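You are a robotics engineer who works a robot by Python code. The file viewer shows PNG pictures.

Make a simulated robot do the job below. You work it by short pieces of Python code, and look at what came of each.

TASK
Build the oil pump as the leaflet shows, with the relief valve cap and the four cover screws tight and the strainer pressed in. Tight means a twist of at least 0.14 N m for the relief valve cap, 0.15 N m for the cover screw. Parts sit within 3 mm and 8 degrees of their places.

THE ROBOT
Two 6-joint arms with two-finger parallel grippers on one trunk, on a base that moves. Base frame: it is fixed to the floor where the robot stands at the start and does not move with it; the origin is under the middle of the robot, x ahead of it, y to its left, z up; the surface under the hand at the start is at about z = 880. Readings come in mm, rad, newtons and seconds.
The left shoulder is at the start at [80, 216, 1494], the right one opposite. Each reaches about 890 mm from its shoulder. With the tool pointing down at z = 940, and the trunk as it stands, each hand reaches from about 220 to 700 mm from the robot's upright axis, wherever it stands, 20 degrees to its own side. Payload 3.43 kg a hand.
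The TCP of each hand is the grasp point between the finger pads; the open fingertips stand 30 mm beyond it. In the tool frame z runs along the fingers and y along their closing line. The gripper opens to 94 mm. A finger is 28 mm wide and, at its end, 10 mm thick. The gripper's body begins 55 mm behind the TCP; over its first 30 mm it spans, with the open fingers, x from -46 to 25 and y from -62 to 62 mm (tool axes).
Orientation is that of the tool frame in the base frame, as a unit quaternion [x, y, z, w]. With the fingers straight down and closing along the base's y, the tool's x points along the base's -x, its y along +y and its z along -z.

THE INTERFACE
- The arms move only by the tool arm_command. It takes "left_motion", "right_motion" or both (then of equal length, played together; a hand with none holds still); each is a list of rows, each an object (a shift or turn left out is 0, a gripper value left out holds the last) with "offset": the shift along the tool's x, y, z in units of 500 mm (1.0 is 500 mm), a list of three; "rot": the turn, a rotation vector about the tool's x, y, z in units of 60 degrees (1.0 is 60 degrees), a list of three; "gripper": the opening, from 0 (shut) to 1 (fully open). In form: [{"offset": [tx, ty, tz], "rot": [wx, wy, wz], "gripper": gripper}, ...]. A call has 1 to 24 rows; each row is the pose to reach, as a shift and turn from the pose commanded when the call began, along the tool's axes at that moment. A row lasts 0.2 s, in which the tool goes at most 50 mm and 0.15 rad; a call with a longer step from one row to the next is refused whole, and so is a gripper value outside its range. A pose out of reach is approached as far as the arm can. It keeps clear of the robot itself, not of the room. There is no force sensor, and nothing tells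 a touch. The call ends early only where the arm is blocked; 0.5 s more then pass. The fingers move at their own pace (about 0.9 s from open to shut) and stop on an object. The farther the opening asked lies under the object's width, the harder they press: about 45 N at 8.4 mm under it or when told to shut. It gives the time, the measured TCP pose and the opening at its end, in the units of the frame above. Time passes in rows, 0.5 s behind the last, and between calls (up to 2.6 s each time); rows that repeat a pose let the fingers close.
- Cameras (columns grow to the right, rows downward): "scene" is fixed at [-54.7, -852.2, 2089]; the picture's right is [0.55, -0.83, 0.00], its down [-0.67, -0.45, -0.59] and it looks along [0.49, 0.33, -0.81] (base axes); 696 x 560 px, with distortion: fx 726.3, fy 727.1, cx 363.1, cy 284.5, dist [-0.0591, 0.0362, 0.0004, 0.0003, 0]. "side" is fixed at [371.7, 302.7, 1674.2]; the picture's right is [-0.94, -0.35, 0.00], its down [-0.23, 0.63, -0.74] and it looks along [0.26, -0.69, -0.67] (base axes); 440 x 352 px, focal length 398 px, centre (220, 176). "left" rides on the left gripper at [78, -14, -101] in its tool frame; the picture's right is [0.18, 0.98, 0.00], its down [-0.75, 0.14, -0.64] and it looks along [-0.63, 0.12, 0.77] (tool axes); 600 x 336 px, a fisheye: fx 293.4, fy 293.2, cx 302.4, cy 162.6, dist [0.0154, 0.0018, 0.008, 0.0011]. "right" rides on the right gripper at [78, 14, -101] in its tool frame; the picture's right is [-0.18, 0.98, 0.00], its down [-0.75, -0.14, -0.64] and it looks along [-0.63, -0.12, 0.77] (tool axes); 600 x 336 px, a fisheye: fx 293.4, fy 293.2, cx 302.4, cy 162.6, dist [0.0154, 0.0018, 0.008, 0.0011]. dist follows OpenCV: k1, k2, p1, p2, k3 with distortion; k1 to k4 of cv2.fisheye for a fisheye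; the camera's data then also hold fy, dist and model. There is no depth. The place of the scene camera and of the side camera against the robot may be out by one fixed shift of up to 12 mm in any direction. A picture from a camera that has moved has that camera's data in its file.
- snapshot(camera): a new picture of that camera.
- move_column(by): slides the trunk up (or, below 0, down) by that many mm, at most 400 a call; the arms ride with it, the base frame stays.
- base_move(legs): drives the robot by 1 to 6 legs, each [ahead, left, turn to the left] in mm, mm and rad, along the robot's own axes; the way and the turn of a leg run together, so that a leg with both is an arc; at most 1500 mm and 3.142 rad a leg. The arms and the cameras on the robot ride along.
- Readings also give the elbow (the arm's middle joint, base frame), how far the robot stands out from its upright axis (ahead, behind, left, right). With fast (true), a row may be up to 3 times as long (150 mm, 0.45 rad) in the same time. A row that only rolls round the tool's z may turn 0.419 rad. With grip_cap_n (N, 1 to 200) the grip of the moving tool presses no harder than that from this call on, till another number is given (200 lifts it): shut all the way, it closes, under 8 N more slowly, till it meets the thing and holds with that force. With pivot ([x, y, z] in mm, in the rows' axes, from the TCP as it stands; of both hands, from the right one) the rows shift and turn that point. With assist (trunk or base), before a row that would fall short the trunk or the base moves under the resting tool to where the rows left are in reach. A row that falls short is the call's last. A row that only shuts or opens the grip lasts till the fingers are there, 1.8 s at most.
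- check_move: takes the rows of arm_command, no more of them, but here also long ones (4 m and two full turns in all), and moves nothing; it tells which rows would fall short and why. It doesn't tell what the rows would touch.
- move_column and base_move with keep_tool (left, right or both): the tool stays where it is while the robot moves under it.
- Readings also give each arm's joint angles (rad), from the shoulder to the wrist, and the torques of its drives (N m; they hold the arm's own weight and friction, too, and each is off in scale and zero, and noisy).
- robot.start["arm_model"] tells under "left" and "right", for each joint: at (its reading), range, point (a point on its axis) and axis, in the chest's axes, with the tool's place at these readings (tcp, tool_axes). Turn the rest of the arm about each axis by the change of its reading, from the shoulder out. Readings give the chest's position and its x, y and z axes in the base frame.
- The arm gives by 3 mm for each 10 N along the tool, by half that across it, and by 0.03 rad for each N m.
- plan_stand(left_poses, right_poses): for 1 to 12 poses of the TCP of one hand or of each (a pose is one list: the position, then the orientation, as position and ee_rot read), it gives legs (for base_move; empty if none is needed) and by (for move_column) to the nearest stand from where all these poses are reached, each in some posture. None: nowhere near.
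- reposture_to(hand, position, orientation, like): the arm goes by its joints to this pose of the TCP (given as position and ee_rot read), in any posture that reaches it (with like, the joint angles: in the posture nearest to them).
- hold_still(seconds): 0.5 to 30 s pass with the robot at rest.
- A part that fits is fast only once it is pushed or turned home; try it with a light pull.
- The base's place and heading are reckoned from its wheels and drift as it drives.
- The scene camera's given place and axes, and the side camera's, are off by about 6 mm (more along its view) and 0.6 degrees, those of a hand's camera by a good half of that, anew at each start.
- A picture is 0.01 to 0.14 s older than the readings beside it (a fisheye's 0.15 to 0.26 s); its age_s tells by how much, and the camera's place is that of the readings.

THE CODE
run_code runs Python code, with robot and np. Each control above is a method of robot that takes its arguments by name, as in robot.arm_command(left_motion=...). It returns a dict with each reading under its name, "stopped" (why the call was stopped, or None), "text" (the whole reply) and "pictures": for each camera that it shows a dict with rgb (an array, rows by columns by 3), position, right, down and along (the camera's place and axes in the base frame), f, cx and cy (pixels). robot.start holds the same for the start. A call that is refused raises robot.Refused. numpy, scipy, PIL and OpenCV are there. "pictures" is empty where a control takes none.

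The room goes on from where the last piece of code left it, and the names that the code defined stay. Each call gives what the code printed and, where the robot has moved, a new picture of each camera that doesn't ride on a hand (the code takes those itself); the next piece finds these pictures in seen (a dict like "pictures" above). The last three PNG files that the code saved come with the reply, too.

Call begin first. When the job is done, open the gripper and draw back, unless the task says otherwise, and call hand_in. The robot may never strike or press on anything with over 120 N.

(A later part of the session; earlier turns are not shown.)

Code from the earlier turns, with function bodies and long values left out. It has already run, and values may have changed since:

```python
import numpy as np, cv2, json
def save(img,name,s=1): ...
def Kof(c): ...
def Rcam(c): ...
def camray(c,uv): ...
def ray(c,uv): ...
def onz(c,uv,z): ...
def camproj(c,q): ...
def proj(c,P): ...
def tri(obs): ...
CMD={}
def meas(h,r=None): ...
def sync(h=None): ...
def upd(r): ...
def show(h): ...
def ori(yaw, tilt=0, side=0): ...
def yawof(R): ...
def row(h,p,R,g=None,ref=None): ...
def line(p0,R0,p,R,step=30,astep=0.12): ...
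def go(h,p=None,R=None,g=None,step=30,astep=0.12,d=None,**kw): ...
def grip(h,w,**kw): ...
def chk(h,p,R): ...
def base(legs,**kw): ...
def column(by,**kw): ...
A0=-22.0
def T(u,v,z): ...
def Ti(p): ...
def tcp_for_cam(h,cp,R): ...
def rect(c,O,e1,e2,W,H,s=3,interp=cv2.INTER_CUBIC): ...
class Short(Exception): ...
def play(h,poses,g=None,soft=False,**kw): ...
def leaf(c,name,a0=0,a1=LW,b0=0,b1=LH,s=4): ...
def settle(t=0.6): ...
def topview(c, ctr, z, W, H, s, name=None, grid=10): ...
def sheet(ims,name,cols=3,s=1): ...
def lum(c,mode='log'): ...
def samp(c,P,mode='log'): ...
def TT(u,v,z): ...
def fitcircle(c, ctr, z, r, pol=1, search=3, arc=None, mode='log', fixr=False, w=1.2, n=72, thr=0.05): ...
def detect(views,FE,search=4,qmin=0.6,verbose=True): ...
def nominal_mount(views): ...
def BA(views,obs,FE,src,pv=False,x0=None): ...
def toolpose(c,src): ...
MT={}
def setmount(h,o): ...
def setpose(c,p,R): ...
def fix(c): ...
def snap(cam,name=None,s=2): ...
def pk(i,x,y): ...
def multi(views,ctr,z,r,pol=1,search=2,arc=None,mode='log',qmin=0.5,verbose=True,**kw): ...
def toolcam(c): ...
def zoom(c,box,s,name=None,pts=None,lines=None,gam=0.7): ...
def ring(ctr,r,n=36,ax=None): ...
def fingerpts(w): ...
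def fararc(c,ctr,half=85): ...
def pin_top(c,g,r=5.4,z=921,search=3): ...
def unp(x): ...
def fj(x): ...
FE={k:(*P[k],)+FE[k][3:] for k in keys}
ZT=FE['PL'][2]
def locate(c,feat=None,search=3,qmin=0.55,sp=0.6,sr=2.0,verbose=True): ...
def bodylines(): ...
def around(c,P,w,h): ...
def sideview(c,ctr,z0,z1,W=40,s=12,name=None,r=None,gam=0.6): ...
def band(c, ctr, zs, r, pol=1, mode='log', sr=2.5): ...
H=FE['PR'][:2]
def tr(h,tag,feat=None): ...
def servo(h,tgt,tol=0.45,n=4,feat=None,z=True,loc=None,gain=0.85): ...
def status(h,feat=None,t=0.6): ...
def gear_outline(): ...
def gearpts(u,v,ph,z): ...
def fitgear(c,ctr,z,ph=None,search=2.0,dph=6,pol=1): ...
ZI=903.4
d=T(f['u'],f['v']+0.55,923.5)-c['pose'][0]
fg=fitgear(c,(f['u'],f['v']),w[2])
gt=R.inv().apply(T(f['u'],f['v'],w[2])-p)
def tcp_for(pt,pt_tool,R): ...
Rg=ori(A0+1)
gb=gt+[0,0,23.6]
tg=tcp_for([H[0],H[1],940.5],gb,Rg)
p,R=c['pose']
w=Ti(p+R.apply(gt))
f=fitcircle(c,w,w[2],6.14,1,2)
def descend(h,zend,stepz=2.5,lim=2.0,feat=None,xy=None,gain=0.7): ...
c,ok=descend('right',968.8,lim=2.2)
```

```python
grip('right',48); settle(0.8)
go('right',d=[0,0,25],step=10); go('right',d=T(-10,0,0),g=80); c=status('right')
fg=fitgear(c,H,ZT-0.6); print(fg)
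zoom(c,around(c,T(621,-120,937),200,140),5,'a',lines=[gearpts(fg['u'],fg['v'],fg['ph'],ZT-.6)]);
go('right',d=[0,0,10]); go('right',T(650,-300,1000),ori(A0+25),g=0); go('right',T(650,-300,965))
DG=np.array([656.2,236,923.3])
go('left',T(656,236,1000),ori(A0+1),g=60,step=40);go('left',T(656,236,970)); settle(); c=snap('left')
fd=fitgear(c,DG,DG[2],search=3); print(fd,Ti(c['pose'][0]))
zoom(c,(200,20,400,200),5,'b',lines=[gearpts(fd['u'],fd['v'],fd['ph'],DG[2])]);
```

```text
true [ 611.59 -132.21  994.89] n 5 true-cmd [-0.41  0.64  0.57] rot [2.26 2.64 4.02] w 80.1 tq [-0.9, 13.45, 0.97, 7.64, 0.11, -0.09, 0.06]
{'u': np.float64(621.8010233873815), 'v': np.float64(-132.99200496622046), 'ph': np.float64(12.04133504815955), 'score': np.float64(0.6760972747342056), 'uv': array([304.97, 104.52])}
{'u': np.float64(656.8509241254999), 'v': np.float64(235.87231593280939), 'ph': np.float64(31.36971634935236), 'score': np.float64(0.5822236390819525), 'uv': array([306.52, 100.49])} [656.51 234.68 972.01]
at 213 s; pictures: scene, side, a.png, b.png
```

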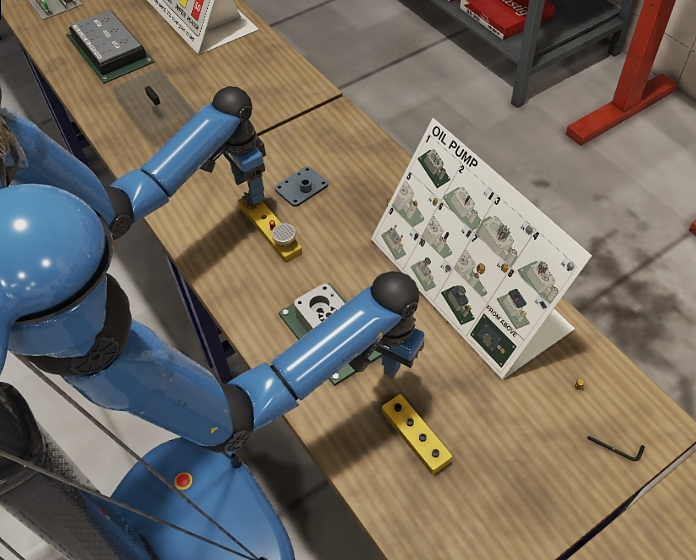

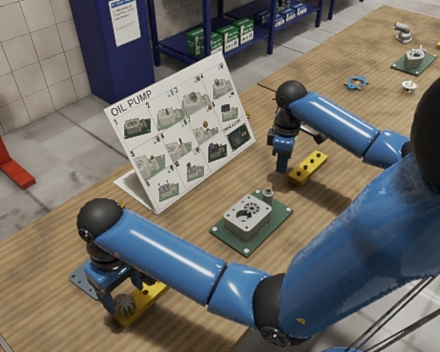

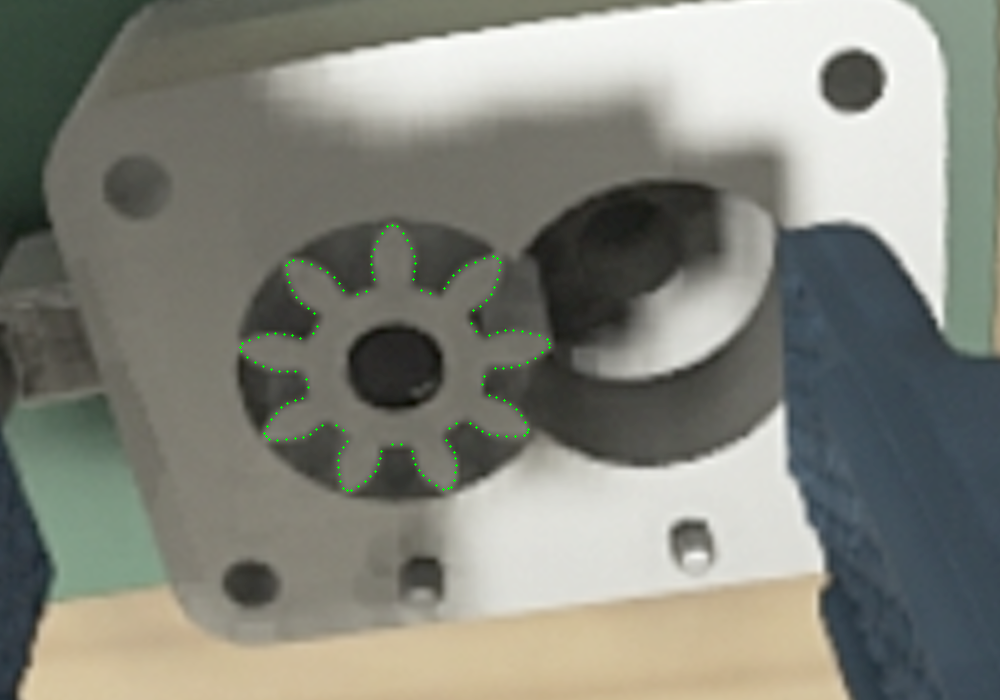

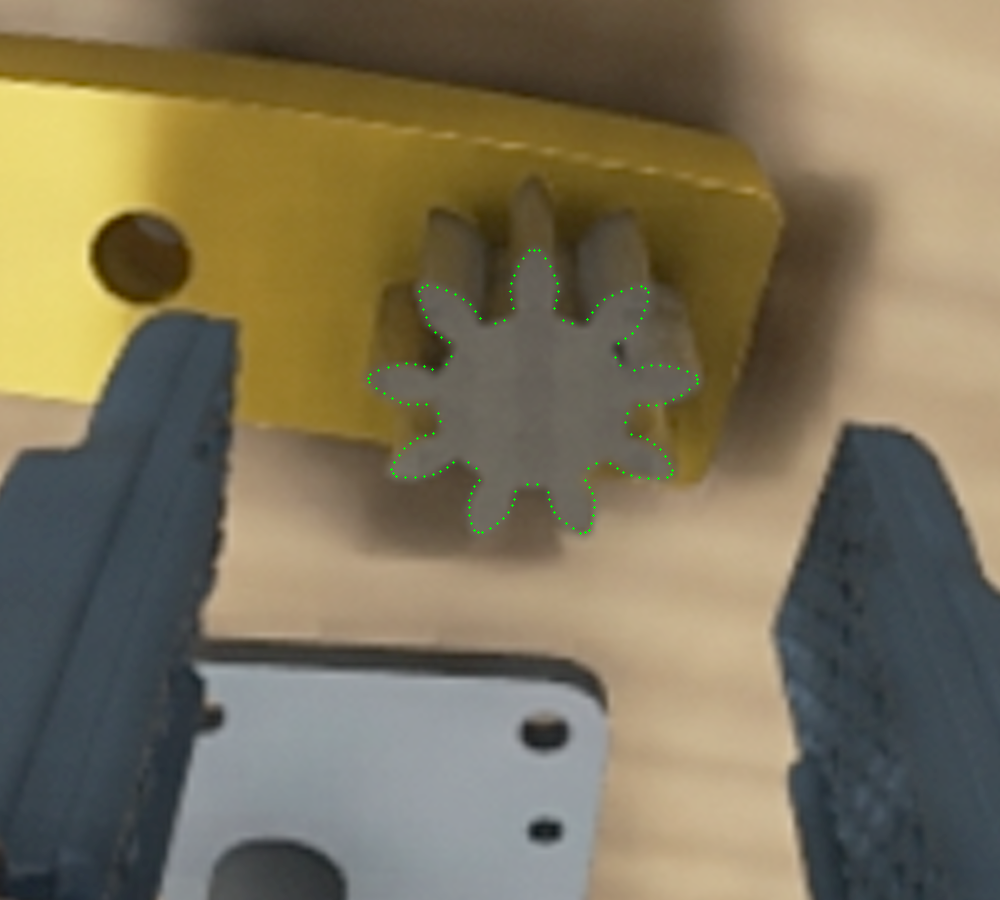

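```python
d=T(fd['u'],fd['v']-0.55,DG[2]+22)-c['pose'][0]; go('left',d=d,R=ori(A0+1.3+0.35),step=8); settle(); c=snap('left')
fd=fitgear(c,(fd['u'],fd['v']),DG[2],31.3); p,R=c['pose']; gt=R.inv().apply(T(fd['u'],fd['v'],DG[2])-p); print('in tool',gt,fd,yawof(R)-A0)
assert np.hypot(*gt[:2])<2.5
if abs(gt[1]-0.55)>0.6:
    go('left',d=R.apply([gt[0],gt[1]-0.55,0])); settle()
print(grip('left',0,grip_cap_n=30)); settle(); c=snap('left')
fd=fitgear(c,(fd['u'],fd['v']),DG[2],31.3); p,R=c['pose']; gt=R.inv().apply(T(fd['u'],fd['v'],DG[2])-p); print('in tool',gt,fd,yawof(R)-A0)
go('left',d=[0,0,20],step=4); go('left',d=[0,0,60],step=20); settle(); c=snap('left'); show('left')
def heldgear(c,gt,ph):
    p,R=c['pose']; w=Ti(p+R.apply(gt)); y=yawof(R)-A0; f=fitgear(c,w,w[2],ph+y,search=1.5); return R.inv().apply(T(f['u'],f['v'],w[2])-p),f['ph']-y,f,w[2]
gt,gph,f,z=heldgear(c,gt,30); print(gt,gph,f)
zoom(c,(200,20,400,200),5,'b',lines=[gearpts(f['u'],f['v'],f['ph'],z),gearpts(f['u'],f['v'],f['ph'],z-23.6)]);
```

```text
in tool [-0.16 -1.11 20.06] {'u': np.float64(656.2128956580527), 'v': np.float64(235.56751159084945), 'ph': np.float64(31.027021210939093), 'score': np.float64(0.6564868469721279), 'uv': array([302.62, 127.13])} 1.4815495424400673
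36.9
in tool [ 1.01  0.77 20.76] {'u': np.float64(657.6708207923164), 'v': np.float64(235.54107000600504), 'ph': np.float64(31.644002770070717), 'score': np.float64(0.5543352728656343), 'uv': array([306.8 , 124.97])} 1.48897900345305
left t 221.0 p [ 696.2  -27.6 1024.1] z-axis [ 0. -0. -1.] yaw -20.5 w 36.9 q [0.279, 0.262, 0.0, 1.662, 0.002, -1.92, -0.253] err [-0.57  0.46  0.81]
[ 0.98  0.6  20.76] 29.872225358041035 {'u': np.float64(656.0273406383903), 'v': np.float64(235.8027903377514), 'ph': np.float64(31.387641630309652), 'score': np.float64(0.5424084239466166), 'uv': array([306.46, 124.98])}
at 221 s; pictures: scene, side, b.png
```

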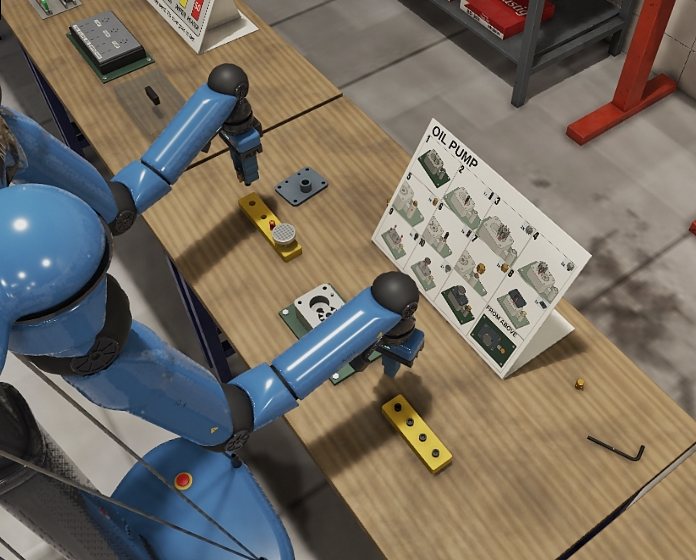

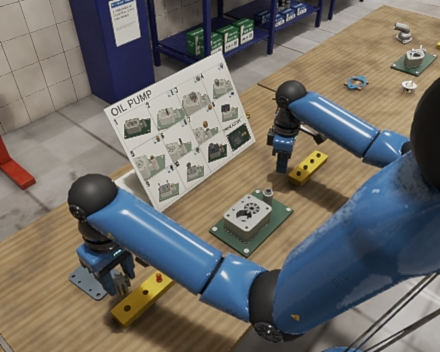

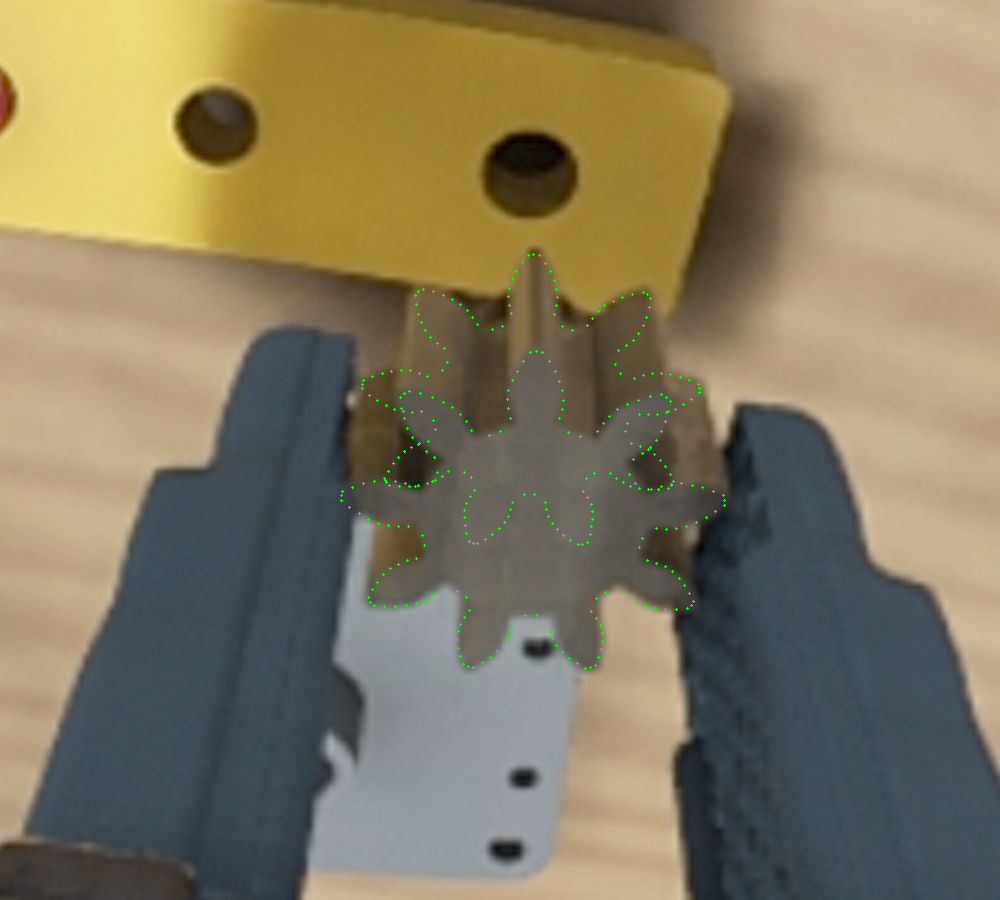

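```python
HL=FE['PL'][:2]
Rg=ori(A0+20.2+0.35); gb=gt+[0,0,23.6]
go('left',T(*tcp_for([HL[0],HL[1],975],gb,Rg)),Rg,step=35)
tg=tcp_for([HL[0],HL[1],960],gb,Rg); go('left',T(*tg),step=8)
c=servo('left',tg,tol=0.5,n=3)
gt2,gph,f,z=heldgear(c,gt,30); print(gt2,gph,f)
cr=locate(snap('right')); fi=fitgear(cr,H,ZT-.6,12); print('idler',fi)
sideview(cr,HL,925,1000,W=60,r=7,name='a')
zoom(c,(200,20,400,200),5,'b',lines=[gearpts(f['u'],f['v'],f['ph'],z)]+bodylines());
print(*band(cr,HL,[944,946,948],7,pol=0),sep='\n')
```

```text
servo n 5 err [ 0.72  0.78 -0.3 ]
 servo n 4 err [-0.16 -0.22 -0.51]
[ 1.05  0.7  20.76] 29.82155039070741 {'u': np.float64(621.0292085551164), 'v': np.float64(-100.37963657162176), 'ph': np.float64(50.02457724508559), 'score': np.float64(0.6048457504825384), 'uv': array([306.69, 124.9 ])}
locate right ['FL', 'FR', 'NR', 'PR', 'TW'] corr [ 0.86 -0.36 -0.54  0.38 -0.35 -1.21] res 0.19 tcp [ 651.99 -299.71  965.81]
idler {'u': np.float64(621.7441905013491), 'v': np.float64(-132.76186362469798), 'ph': np.float64(12.282910875071394), 'score': np.float64(0.4871249212189159), 'uv': array([548.64, 141.81])}
[[944.    -1.11   6.58]
 [946.    -1.14   6.68]
 [948.    -1.06   6.76]]
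[ 0.98 -0.19]
at 226 s; pictures: scene, side, a.png, b.png
```

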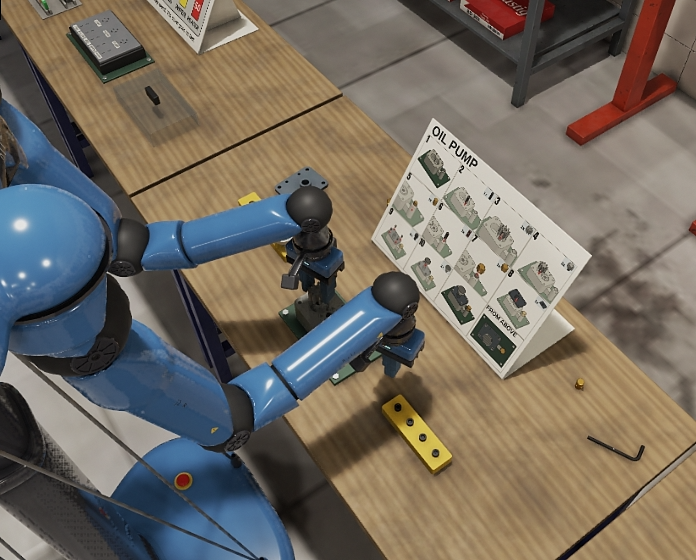

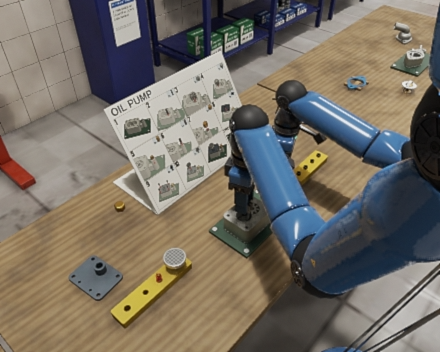

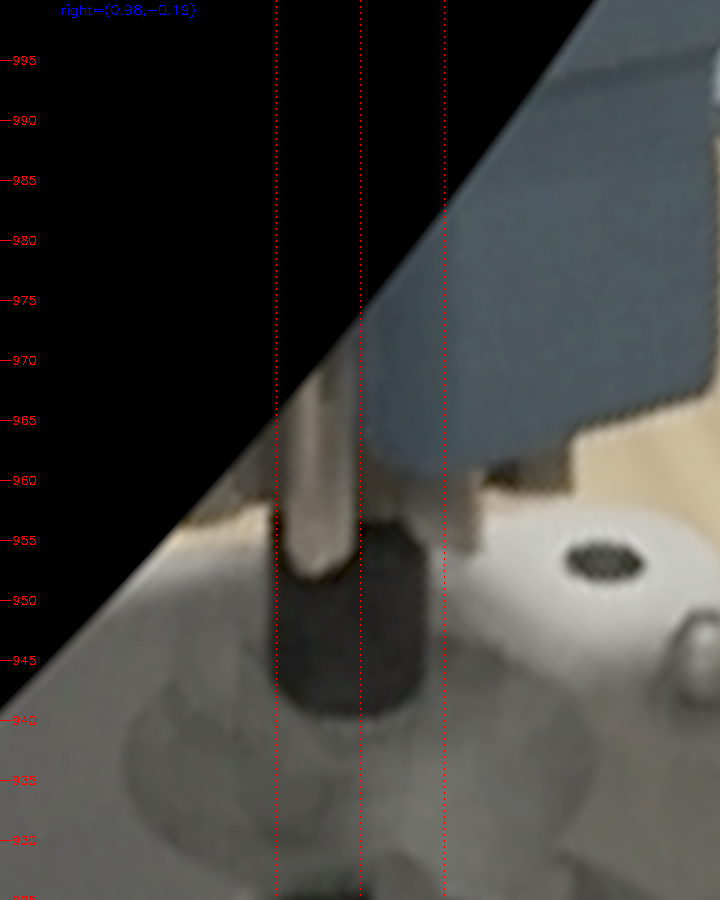

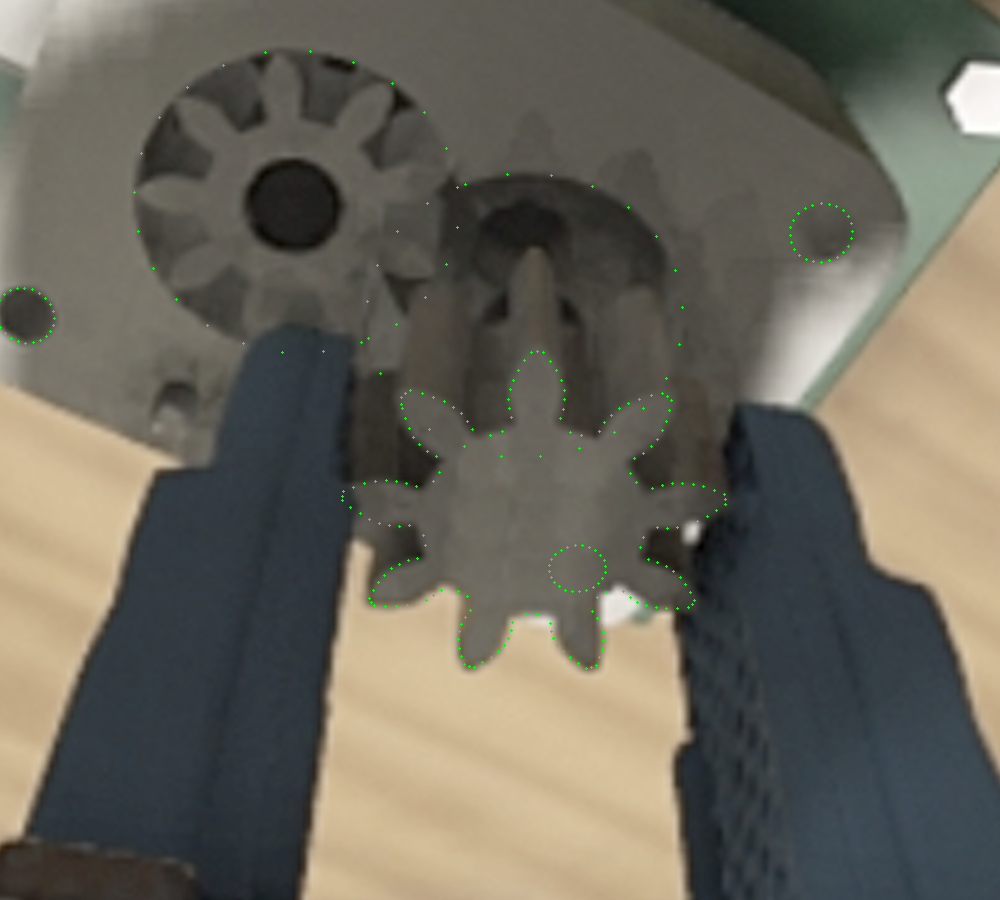

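```python
m=MT['left'][0]; gt=m+(gt2-m)*((19.5-m[2])/(gt2[2]-m[2])); print(gt); gb=gt+[0,0,23.6]
tg=tcp_for([HL[0],HL[1],940.5],gb,Rg); go('left',d=T(*(tg-Ti(c['pose'][0]))),step=6)
c=servo('left',tg,tol=0.4,n=5); print(yawof(c['pose'][1])-A0+gph)
c,ok=descend('left',968.8,lim=2.2)
print(heldgear(c,gt,30)[:2])
zoom(c,(200,20,400,200),5,'b',lines=bodylines());
```

```text
[ 1.84  0.53 19.5 ]
 servo n 6 err [-1.4  -0.32 -0.41]
 servo n 6 err [-0.2  -0.02  0.35]
50.01630424749469
 true [ 623.2  -100.58  983.2 ] n 6 true-cmd [ 1.04 -0.13  0.72] rot [ 3.79 -0.07 -6.25] w 36.9 tq [-0.57, 13.32, 1.44, 7.3, -0.28, 0.07, 0.07]
 true [ 622.8  -100.01  980.12] n 6 true-cmd [0.64 0.44 0.14] rot [ 3.62  0.11 -6.84] w 36.9 tq [-1.18, 13.61, 1.58, 7.01, -0.22, 0.1, 0.03]
 true [ 622.93 -100.52  977.72] n 6 true-cmd [ 0.77 -0.07  0.23] rot [ 3.68 -0.41 -6.7 ] w 36.9 tq [-1.13, 12.63, 1.75, 7.32, -0.18, -0.03, 0.02]
 true [ 622.55 -100.86  975.23] n 6 true-cmd [ 0.4  -0.4   0.24] rot [ 4.87 -0.68 -6.36] w 36.9 tq [-1.24, 13.09, 1.69, 6.97, -0.01, -0.07, 0.01]
 true [ 622.5  -100.91  973.26] n 6 true-cmd [ 0.34 -0.46  0.77] rot [ 4.25 -2.69 -5.78] w 36.9 tq [-1.79, 11.25, 1.96, 6.09, 0.3, -0.35, 0.05]
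 true [ 622.77 -101.09  972.89] n 6 true-cmd [ 0.61 -0.64  2.9 ] rot [ 5.23 -5.38 -6.31] w 36.9 tq [-1.87, 10.15, 2.01, 4.96, 0.53, -0.11, 0.07]
 true [ 622.89 -100.98  968.08] n 6 true-cmd [ 0.73 -0.52  0.59] rot [ 4.97 -2.73 -5.53] w 36.8 tq [-1.69, 12.66, 1.48, 6.26, 0.28, -0.07, 0.06]
(array([ 1.79,  0.6 , 19.5 ]), np.float64(29.820861056248862))
at 236 s; pictures: scene, side, b.png
```

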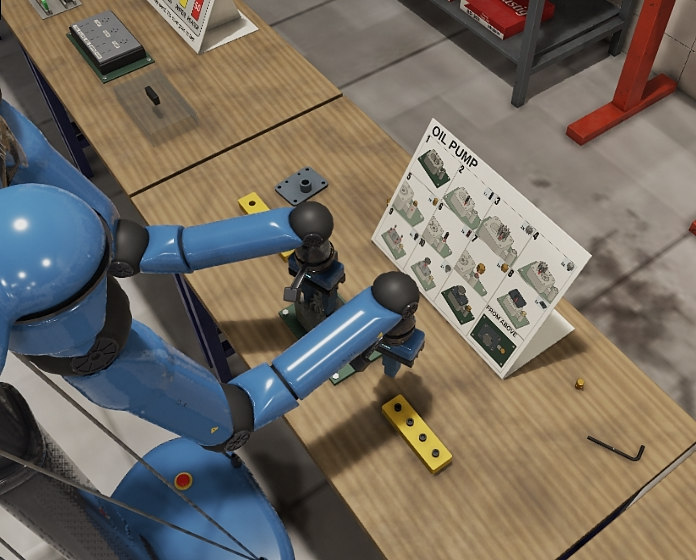

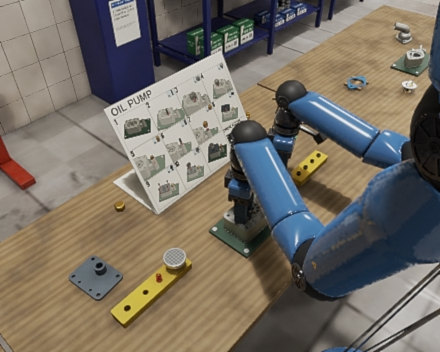

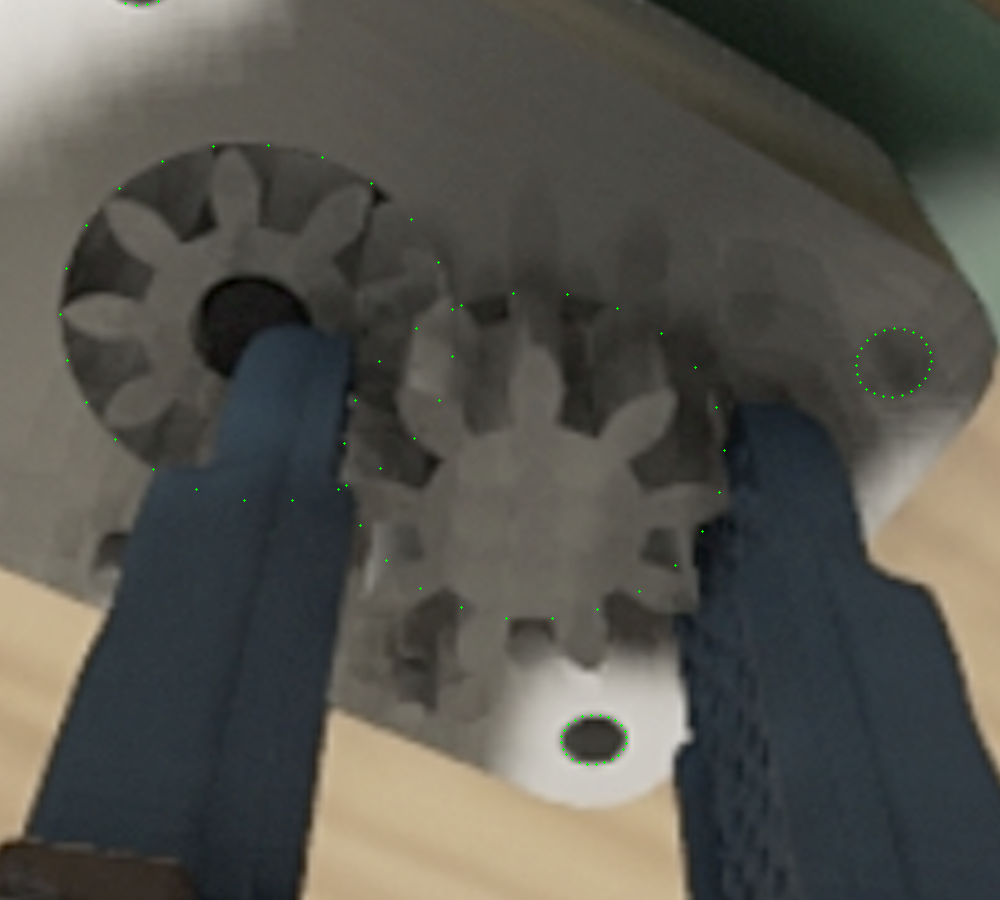

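```python
grip('left',47); settle(0.8)
go('left',d=[0,0,25],step=10); go('left',T(612,-110,1000),ori(A0),g=90); c=status('left')
cr=locate(snap('right'))
for hh in(H,HL):
    a=fitgear(c,hh,ZT-.6);b=fitgear(cr,hh,ZT-.6,a['ph']); p,e=tri([(c,a['uv']),(cr,b['uv'])]); print(Ti(p),a['ph'],b['ph'],e)
zoom(c,around(c,T(621,-120,937),200,140),5,'a');
zoom(cr,around(cr,T(621,-135,937),140,140),6,'b');
```

```text
true [ 612.01 -110.49 1000.76] n 7 true-cmd [ 0.01 -0.49  0.76] rot [ 2.64 -5.1  -3.4 ] w 90.4 tq [-1.28, 12.83, 2.19, 6.69, -0.21, 0.08, 0.08]
locate right ['FR', 'NR', 'PR', 'TW'] corr [ 0.5  -0.74  0.01  1.3  -0.   -0.61] res 0.22 tcp [ 651.67 -300.25  966.37]
[ 621.55 -132.99  937.18] 11.91677577732564 11.973721155110002 [array([ 0., -0.]), array([-0.,  0.])]
[ 620.67 -100.99  937.24] 9.007668265775894 8.47711476279539 [array([-0.,  0.]), array([ 0., -0.])]
at 240 s; pictures: scene, side, a.png, b.png
```

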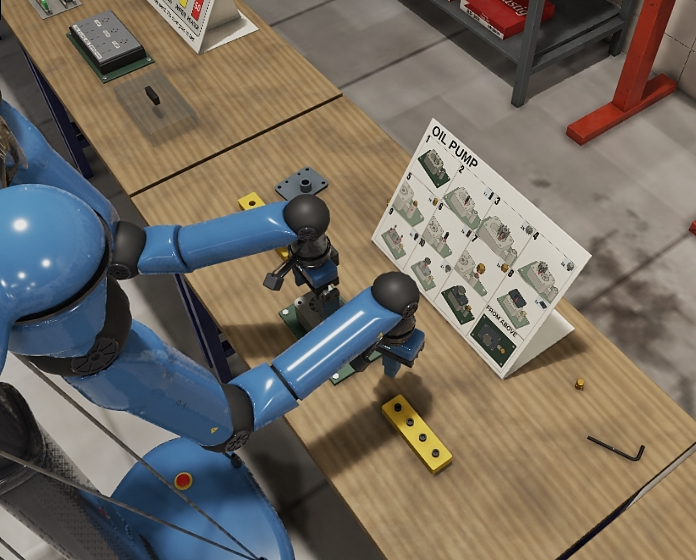

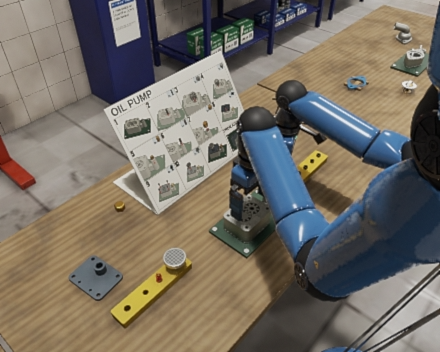

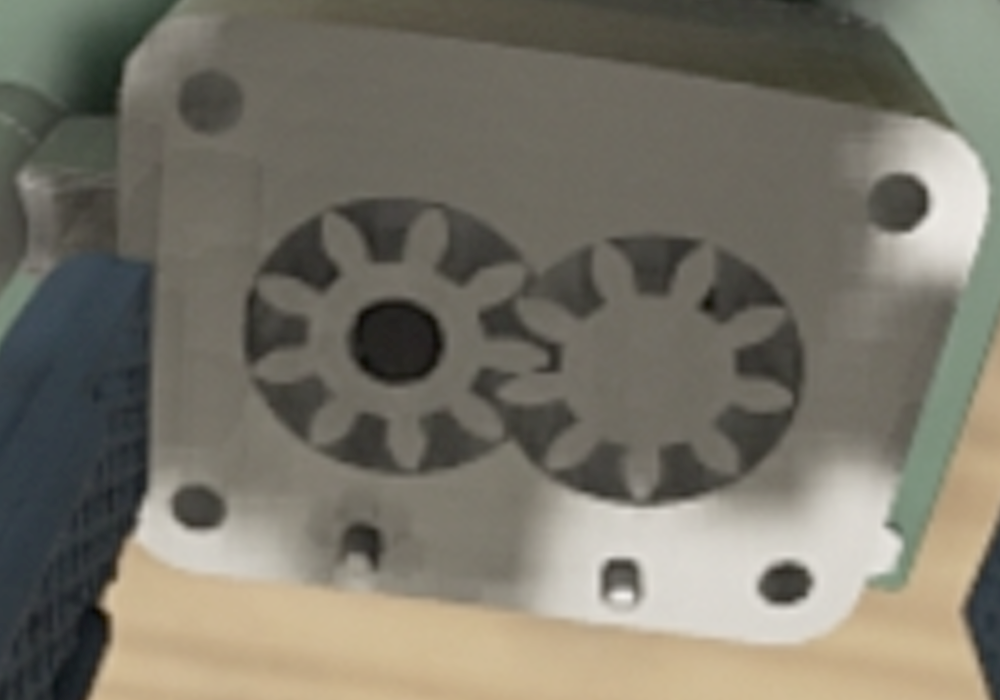

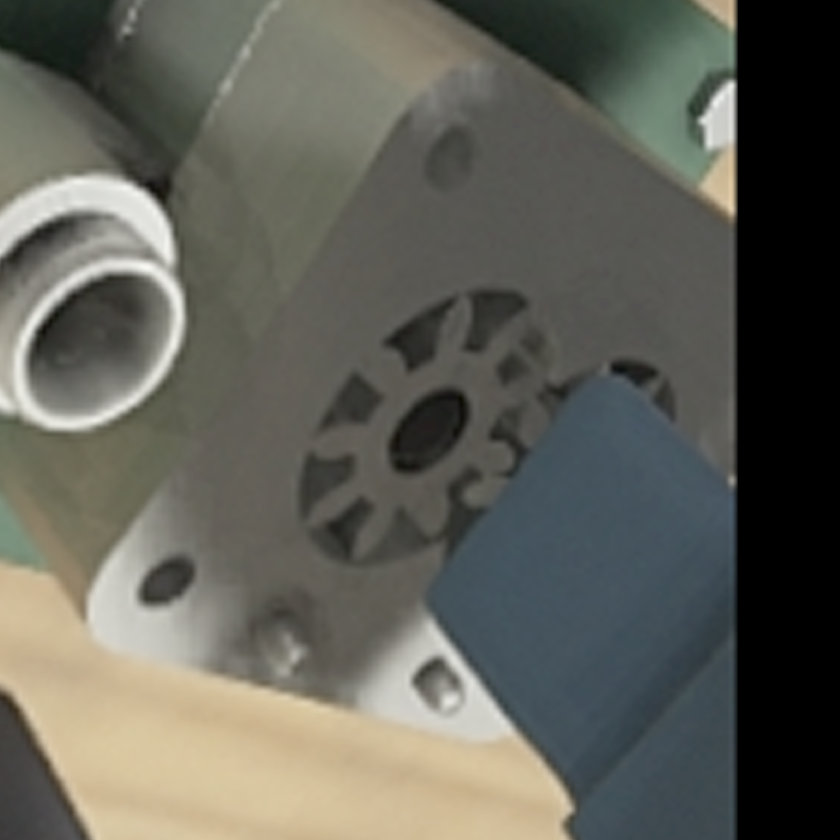

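```python
go('left',T(660,100,1030),ori(A0,20),g=60,step=40); settle(); k1=snap('left')
go('left',T(720,170,1030),ori(A0-10,25)); settle(); k2=snap('left')
go('right',T(650,-320,1010)); go('right',T(690,-440,1020),ori(A0,20),g=80); settle(); k3=snap('right')
go('right',T(740,-540,1020),ori(A0+10,25)); settle(); k4=snap('right')
sheet([k['rgb'] for k in(k1,k2,k3,k4)],'a',2,1.3)
def pose7(p,R): return list(map(float,p))+list(map(float,R.as_quat()))
print(robot.plan_stand(right_poses=[pose7(T(950,-490,925),ori(A0)),pose7(T(950,-490,1000),ori(A0))])['text'])
print(robot.plan_stand(left_poses=[pose7(T(915,85,925),ori(A0-90))])['text'])
```

```text
legs: [[150.0, -75.0, 0.0], [0.0, 0.0, 0.262]]
by: -100.0
legs: [[150.0, 0.0, 0.0], [0.0, 0.0, -0.262]]
by: -100.0
at 249 s; pictures: scene, side, a.png
```

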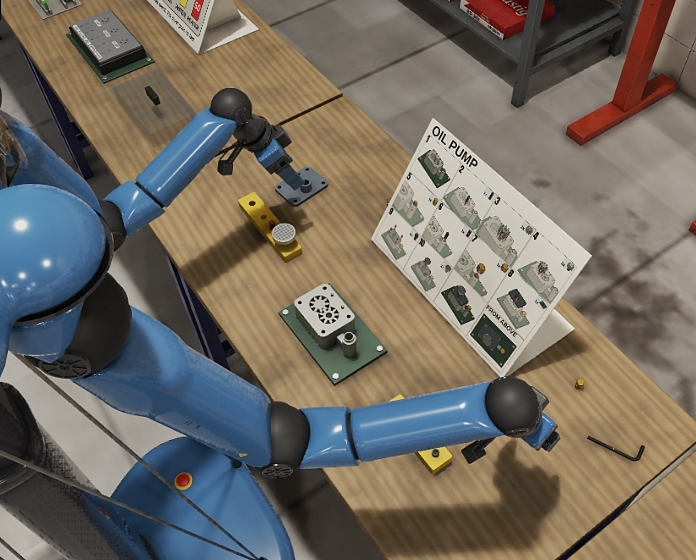

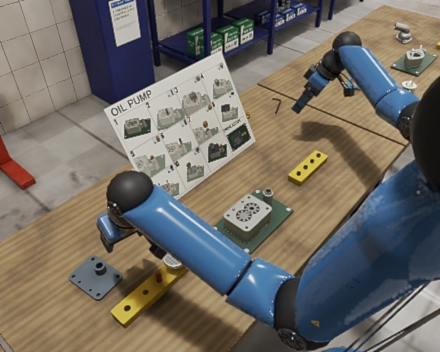

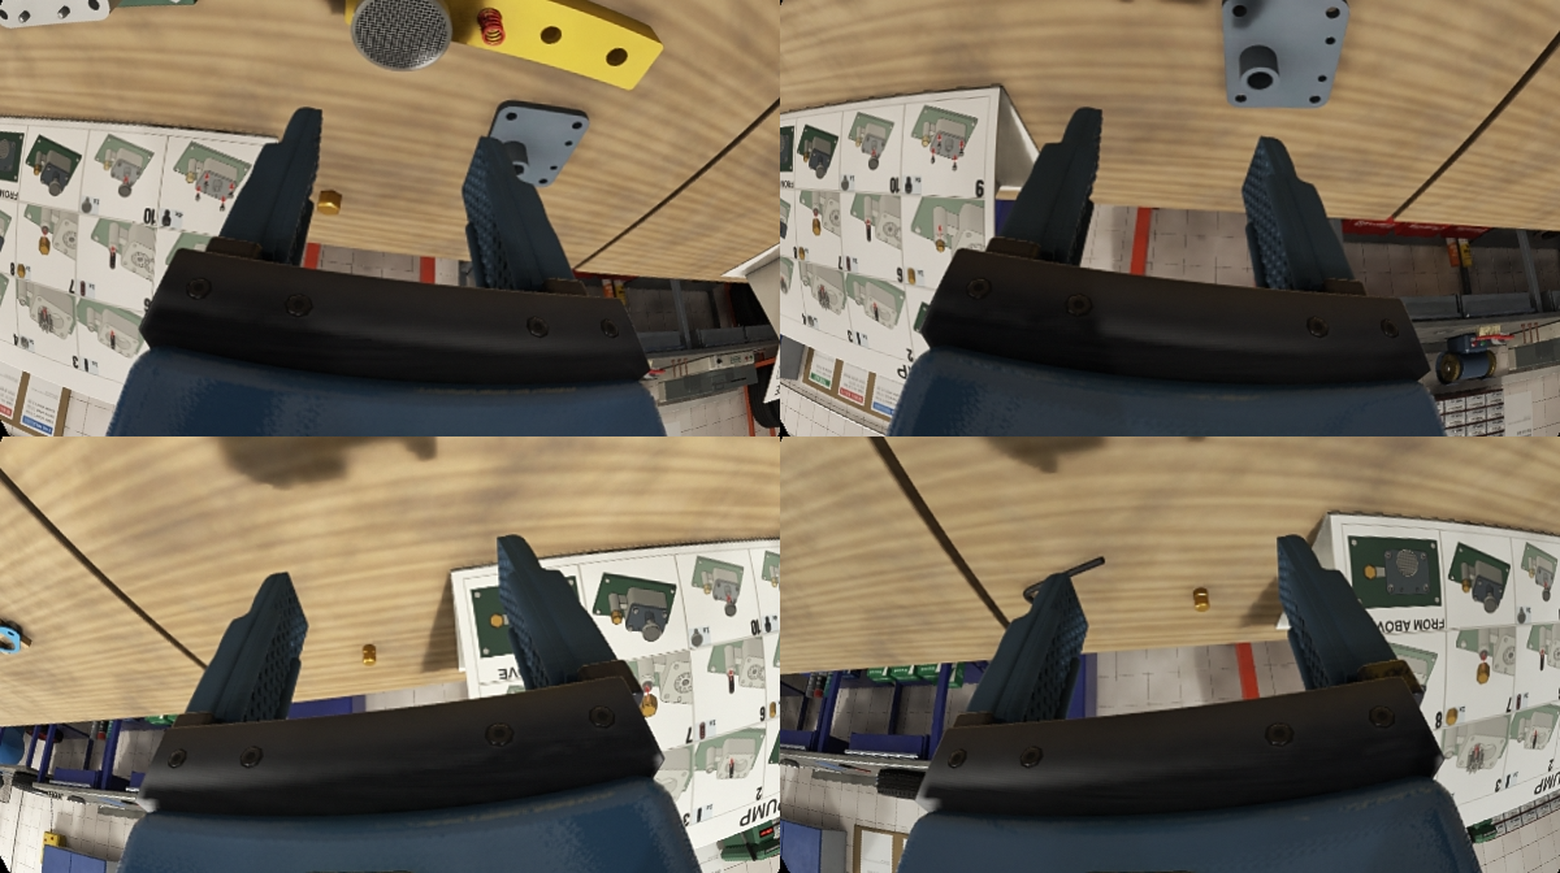

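```python
def pk(k,x,y): return (k,((x%780)/1.3,(y%436.5)/1.3))
p,e=tri([pk(k3,369,655),pk(k4,1201,599)]); print('plunger',Ti(p),e, Ti(onz(*pk(k4,1201,599),891)))
print('cap',Ti(onz(*pk(k1,330,202),890)))
print('leaf L',Ti(onz(*pk(k2,1000,86),880)),'leaf R',Ti(onz(*pk(k3,452,571),880)),Ti(onz(*pk(k4,1329,515),880)))
go('left',T(620,300,1110),ori(A0,40),step=40)
go('right',T(640,-540,1110),ori(A0,40),step=40)
r=base([[135,0,0]]); print(r['text'])
settle(1.5); sync()
```

```text
plunger [ 933.88 -502.16  889.82] [array([-0. , -0.1]), array([0. , 0.1])] [ 931.68 -502.48  891.  ]
cap [910.21  62.63 890.  ]
leaf L [823.82   6.87 880.  ] leaf R [ 829.88 -407.51  880.  ] [ 830.86 -406.45  880.  ]
base [224.0, -206.2, -0.385] [512.0, 412.0, 453.0, 491.0]
time_s: 253.9
left_position: [804.7, -3.5, 1112.1]
left_ee_rot: [0.18, 0.922, -0.064, 0.338]
left_width: 60.6
left_joint angles: [0.628, -0.033, 0.0, 2.159, 0.386, -1.531, -0.527]
left_joint torques: [-1.03, 7.76, 1.39, 6.44, 0.25, 0.85, -0.04]
left_elbow: [404.1, -24.6, 1131.3]
right_position: [508.7, -785.6, 1111.1]
right_ee_rot: [0.177, 0.923, -0.063, 0.334]
right_width: 80.0
right_joint angles: [0.682, 0.061, 0.0, 2.049, 0.419, -1.543, -0.574]
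right_joint torques: [-0.53, 10.49, 0.79, 8.15, 0.55, 0.77, 0.03]
right_elbow: [248.1, -485.1, 1138.0]
trunk travel left (down, up): [-827.0, 13.0]
robot x, y, heading: [224.0, -206.2, -0.385]
stands out: [512.0, 412.0, 453.0, 491.0]
chest position: [223.8, -200.8, 1494.7]
chest axes: [[0.9271, -0.3748, 0.0018], [0.3748, 0.9271, 0.0], [-0.0017, 0.0007, 1.0]]
at 255 s; pictures: scene, side
```

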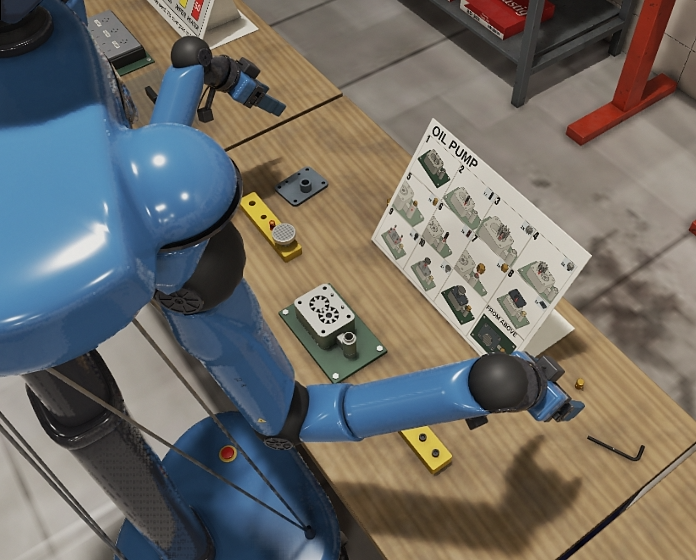

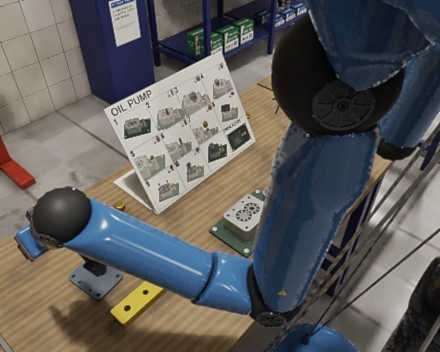

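```python
column(-90); settle(1.5); sync()
print(chk('right',T(925,-505,985),ori(A0)))
go('right',T(860,-520,1000),ori(A0,20),g=50); settle(); k1=snap('right')
go('right',T(925,-505,975),ori(A0)); settle(); k2=snap('right'); show('right')
go('right',T(928,-505,955),ori(A0+50)); settle(); k3=snap('right')
sheet([zoom(k,around(k,T(933,-502,892),80,80),7) for k in(k1,k2,k3)],'a',3)
save(k3['rgb'],'r.png',2)
```

```text
chest [225.8, -201.7, 1407.8]
every row is in reach
right t 262.2 p [ 667.2 -815.1  973.7] z-axis [-0.  0. -1.] yaw -21.9 w 50.2 q [0.325, 0.733, 0.0, 1.002, 0.0, -1.737, -0.323] err [-1.27 -0.36 -1.3 ]
at 265 s; pictures: scene, side, a.png, r.png
```

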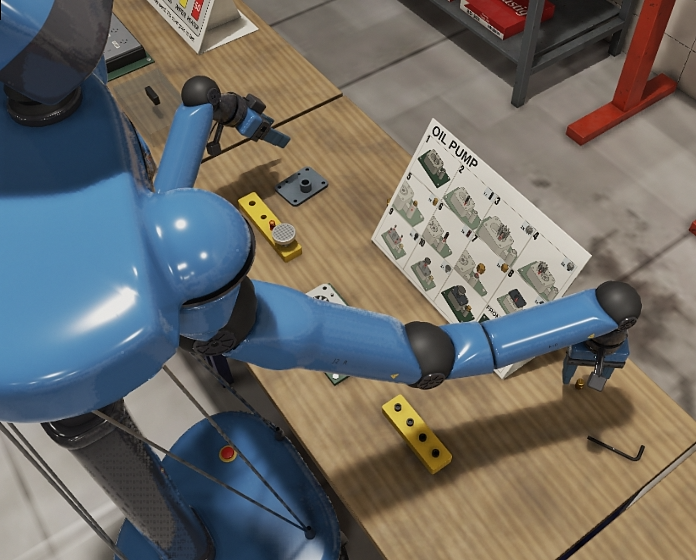

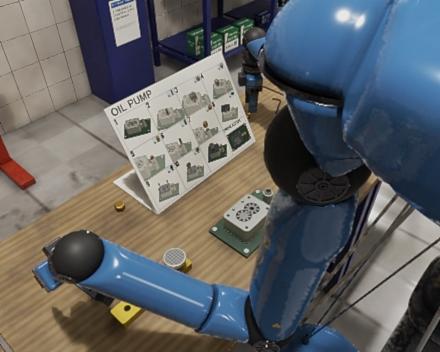

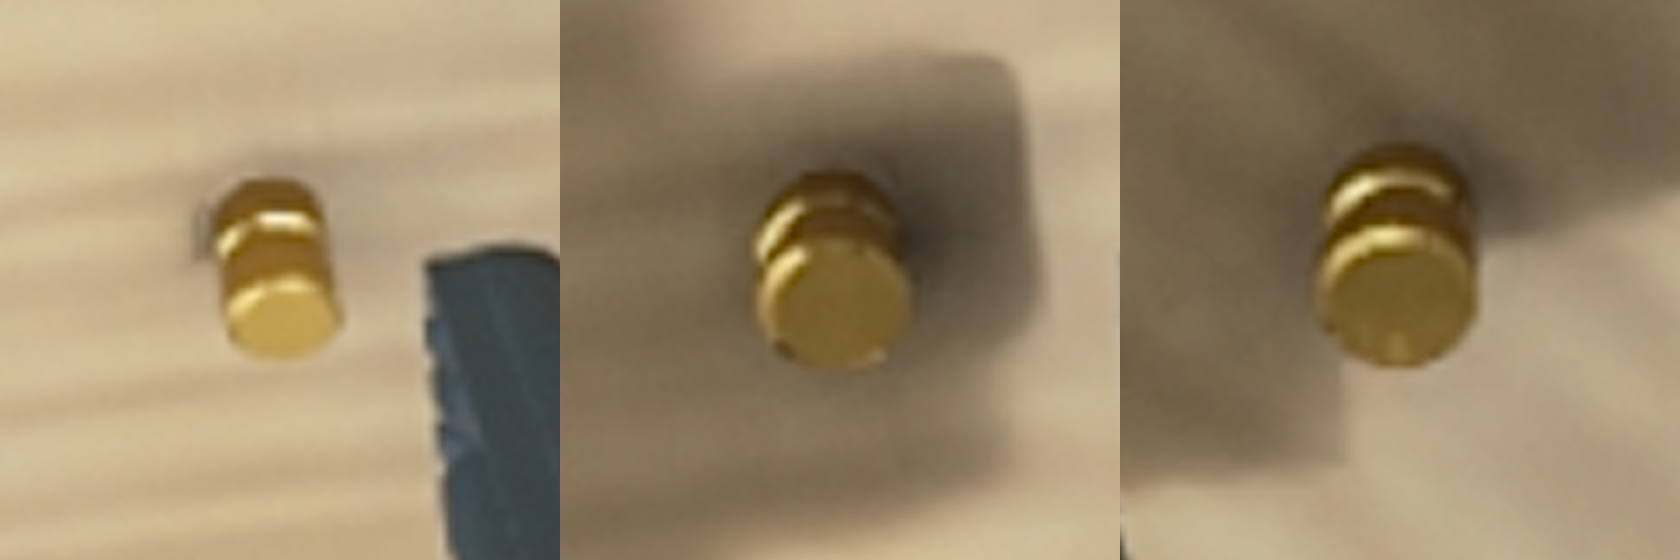

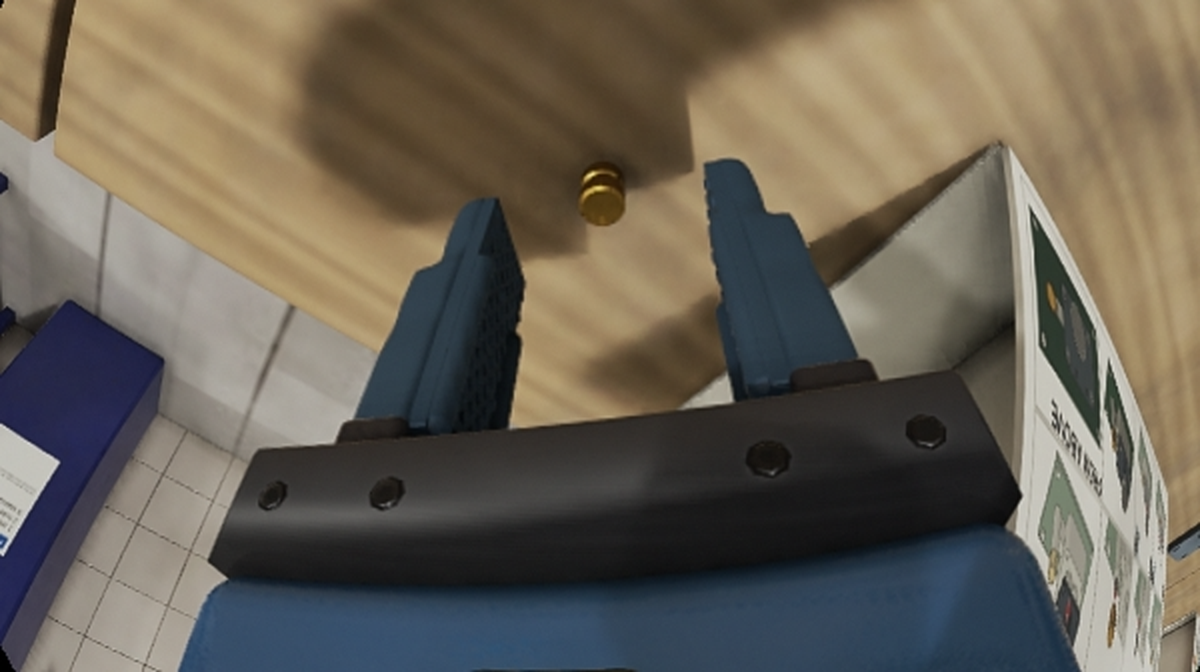

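```python
ob=[]
for k in(k1,k2,k3):
    g=Ti(onz(k,np.array(around(k,T(933,-502,892),80,80)[:2])+np.array({id(k1):(283,320),id(k2):(835-560,305),id(k3):(1397-1120,300)}[id(k)])/7,899))
    f=fitcircle(k,g,899,7.0,1,1.5,fararc(k,g,95),mode='blue',thr=0.03); print(g,f); ob.append((k,f['uv']))
p,e=tri(ob); PG=Ti(p); print(PG,e)
sheet([sideview(k,PG,865,915,W=30,r=7) for k in(k1,k2,k3)],'a',3)
```

```text
[ 932.7  -502.41  899.  ] {'u': np.float64(932.4234976876136), 'v': np.float64(-502.14034283022306), 'r': np.float64(7.117836637848167), 'q': np.float64(0.8888888888888888), 'z': 899, 'uv': array([331.64,  89.68])}
[ 932.26 -502.48  899.  ] {'u': np.float64(931.2632441436784), 'v': np.float64(-503.62939612451555), 'r': np.float64(7.293395421230874), 'q': np.float64(0.7222222222222222), 'z': 899, 'uv': array([308.29,  87.79])}
[ 931.76 -503.24  899.  ] {'u': np.float64(931.5652925700921), 'v': np.float64(-503.5473162653582), 'r': np.float64(6.880160953087488), 'q': np.float64(0.8472222222222222), 'z': 899, 'uv': array([300.6 , 102.85])}
[ 931.33 -503.15  899.57] [array([-1.3, -0.2]), array([0.8, 0.3]), array([0.8, 0.6])]
at 265 s; pictures: a.png
```

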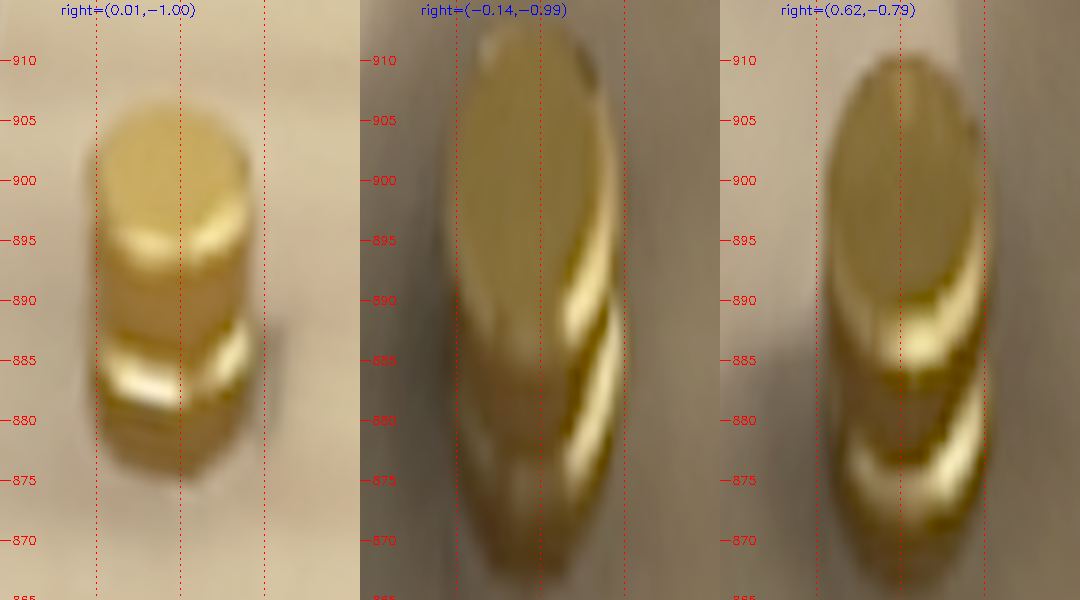

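```python
ZP=899.8
go('right',T(PG[0],PG[1],950),ori(A0),g=36); settle(); c=snap('right')
f=fitcircle(c,PG,ZP-.6,7.0,1,2,fararc(c,PG,95),mode='blue',thr=0.03); print(f)
d=T(f['u'],f['v'],921)-c['pose'][0]; go('right',d=d,step=8); settle(); c=snap('right')
f=fitcircle(c,PG,ZP-.6,7.0,1,2,fararc(c,PG,95),mode='blue',thr=0.03); p,R=c['pose']; pt=R.inv().apply(T(f['u'],f['v'],ZP-.6)-p); print(f,pt)
assert np.hypot(*pt[:2])<2.5
c0=c
print(grip('right',0,grip_cap_n=20)); settle(); c1=snap('right')
go('right',d=[0,0,10],step=5); go('right',d=[0,0,50],step=15); settle(); c=snap('right'); show('right')
sheet([zoom(k,(250,60,360,170),5,lines=[ring(k['pose'][0]+k['pose'][1].apply(pt),7)]) for k in(c0,c1,c)],'b',3)
```

```text
{'u': np.float64(932.3004481171857), 'v': np.float64(-502.99754507387536), 'r': np.float64(6.493532050070465), 'q': np.float64(0.7361111111111112), 'z': 899.1999999999999, 'uv': array([308.67, 100.61])}
{'u': np.float64(931.7409494603519), 'v': np.float64(-502.6399414515751), 'r': np.float64(7.066111925724192), 'q': np.float64(0.7916666666666666), 'z': 899.1999999999999, 'uv': array([301.77, 122.95])} [-0.48 -0.97 21.56]
12.9
right t 275.1 p [ 675.3 -813.5  980.9] z-axis [-0.01 -0.   -1.  ] yaw -22.0 w 12.8 q [0.312, 0.763, 0.0, 0.972, -0.003, -1.737, -0.312] err [-3.57  1.24 -1.49]
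at 275 s; pictures: scene, side, b.png
```

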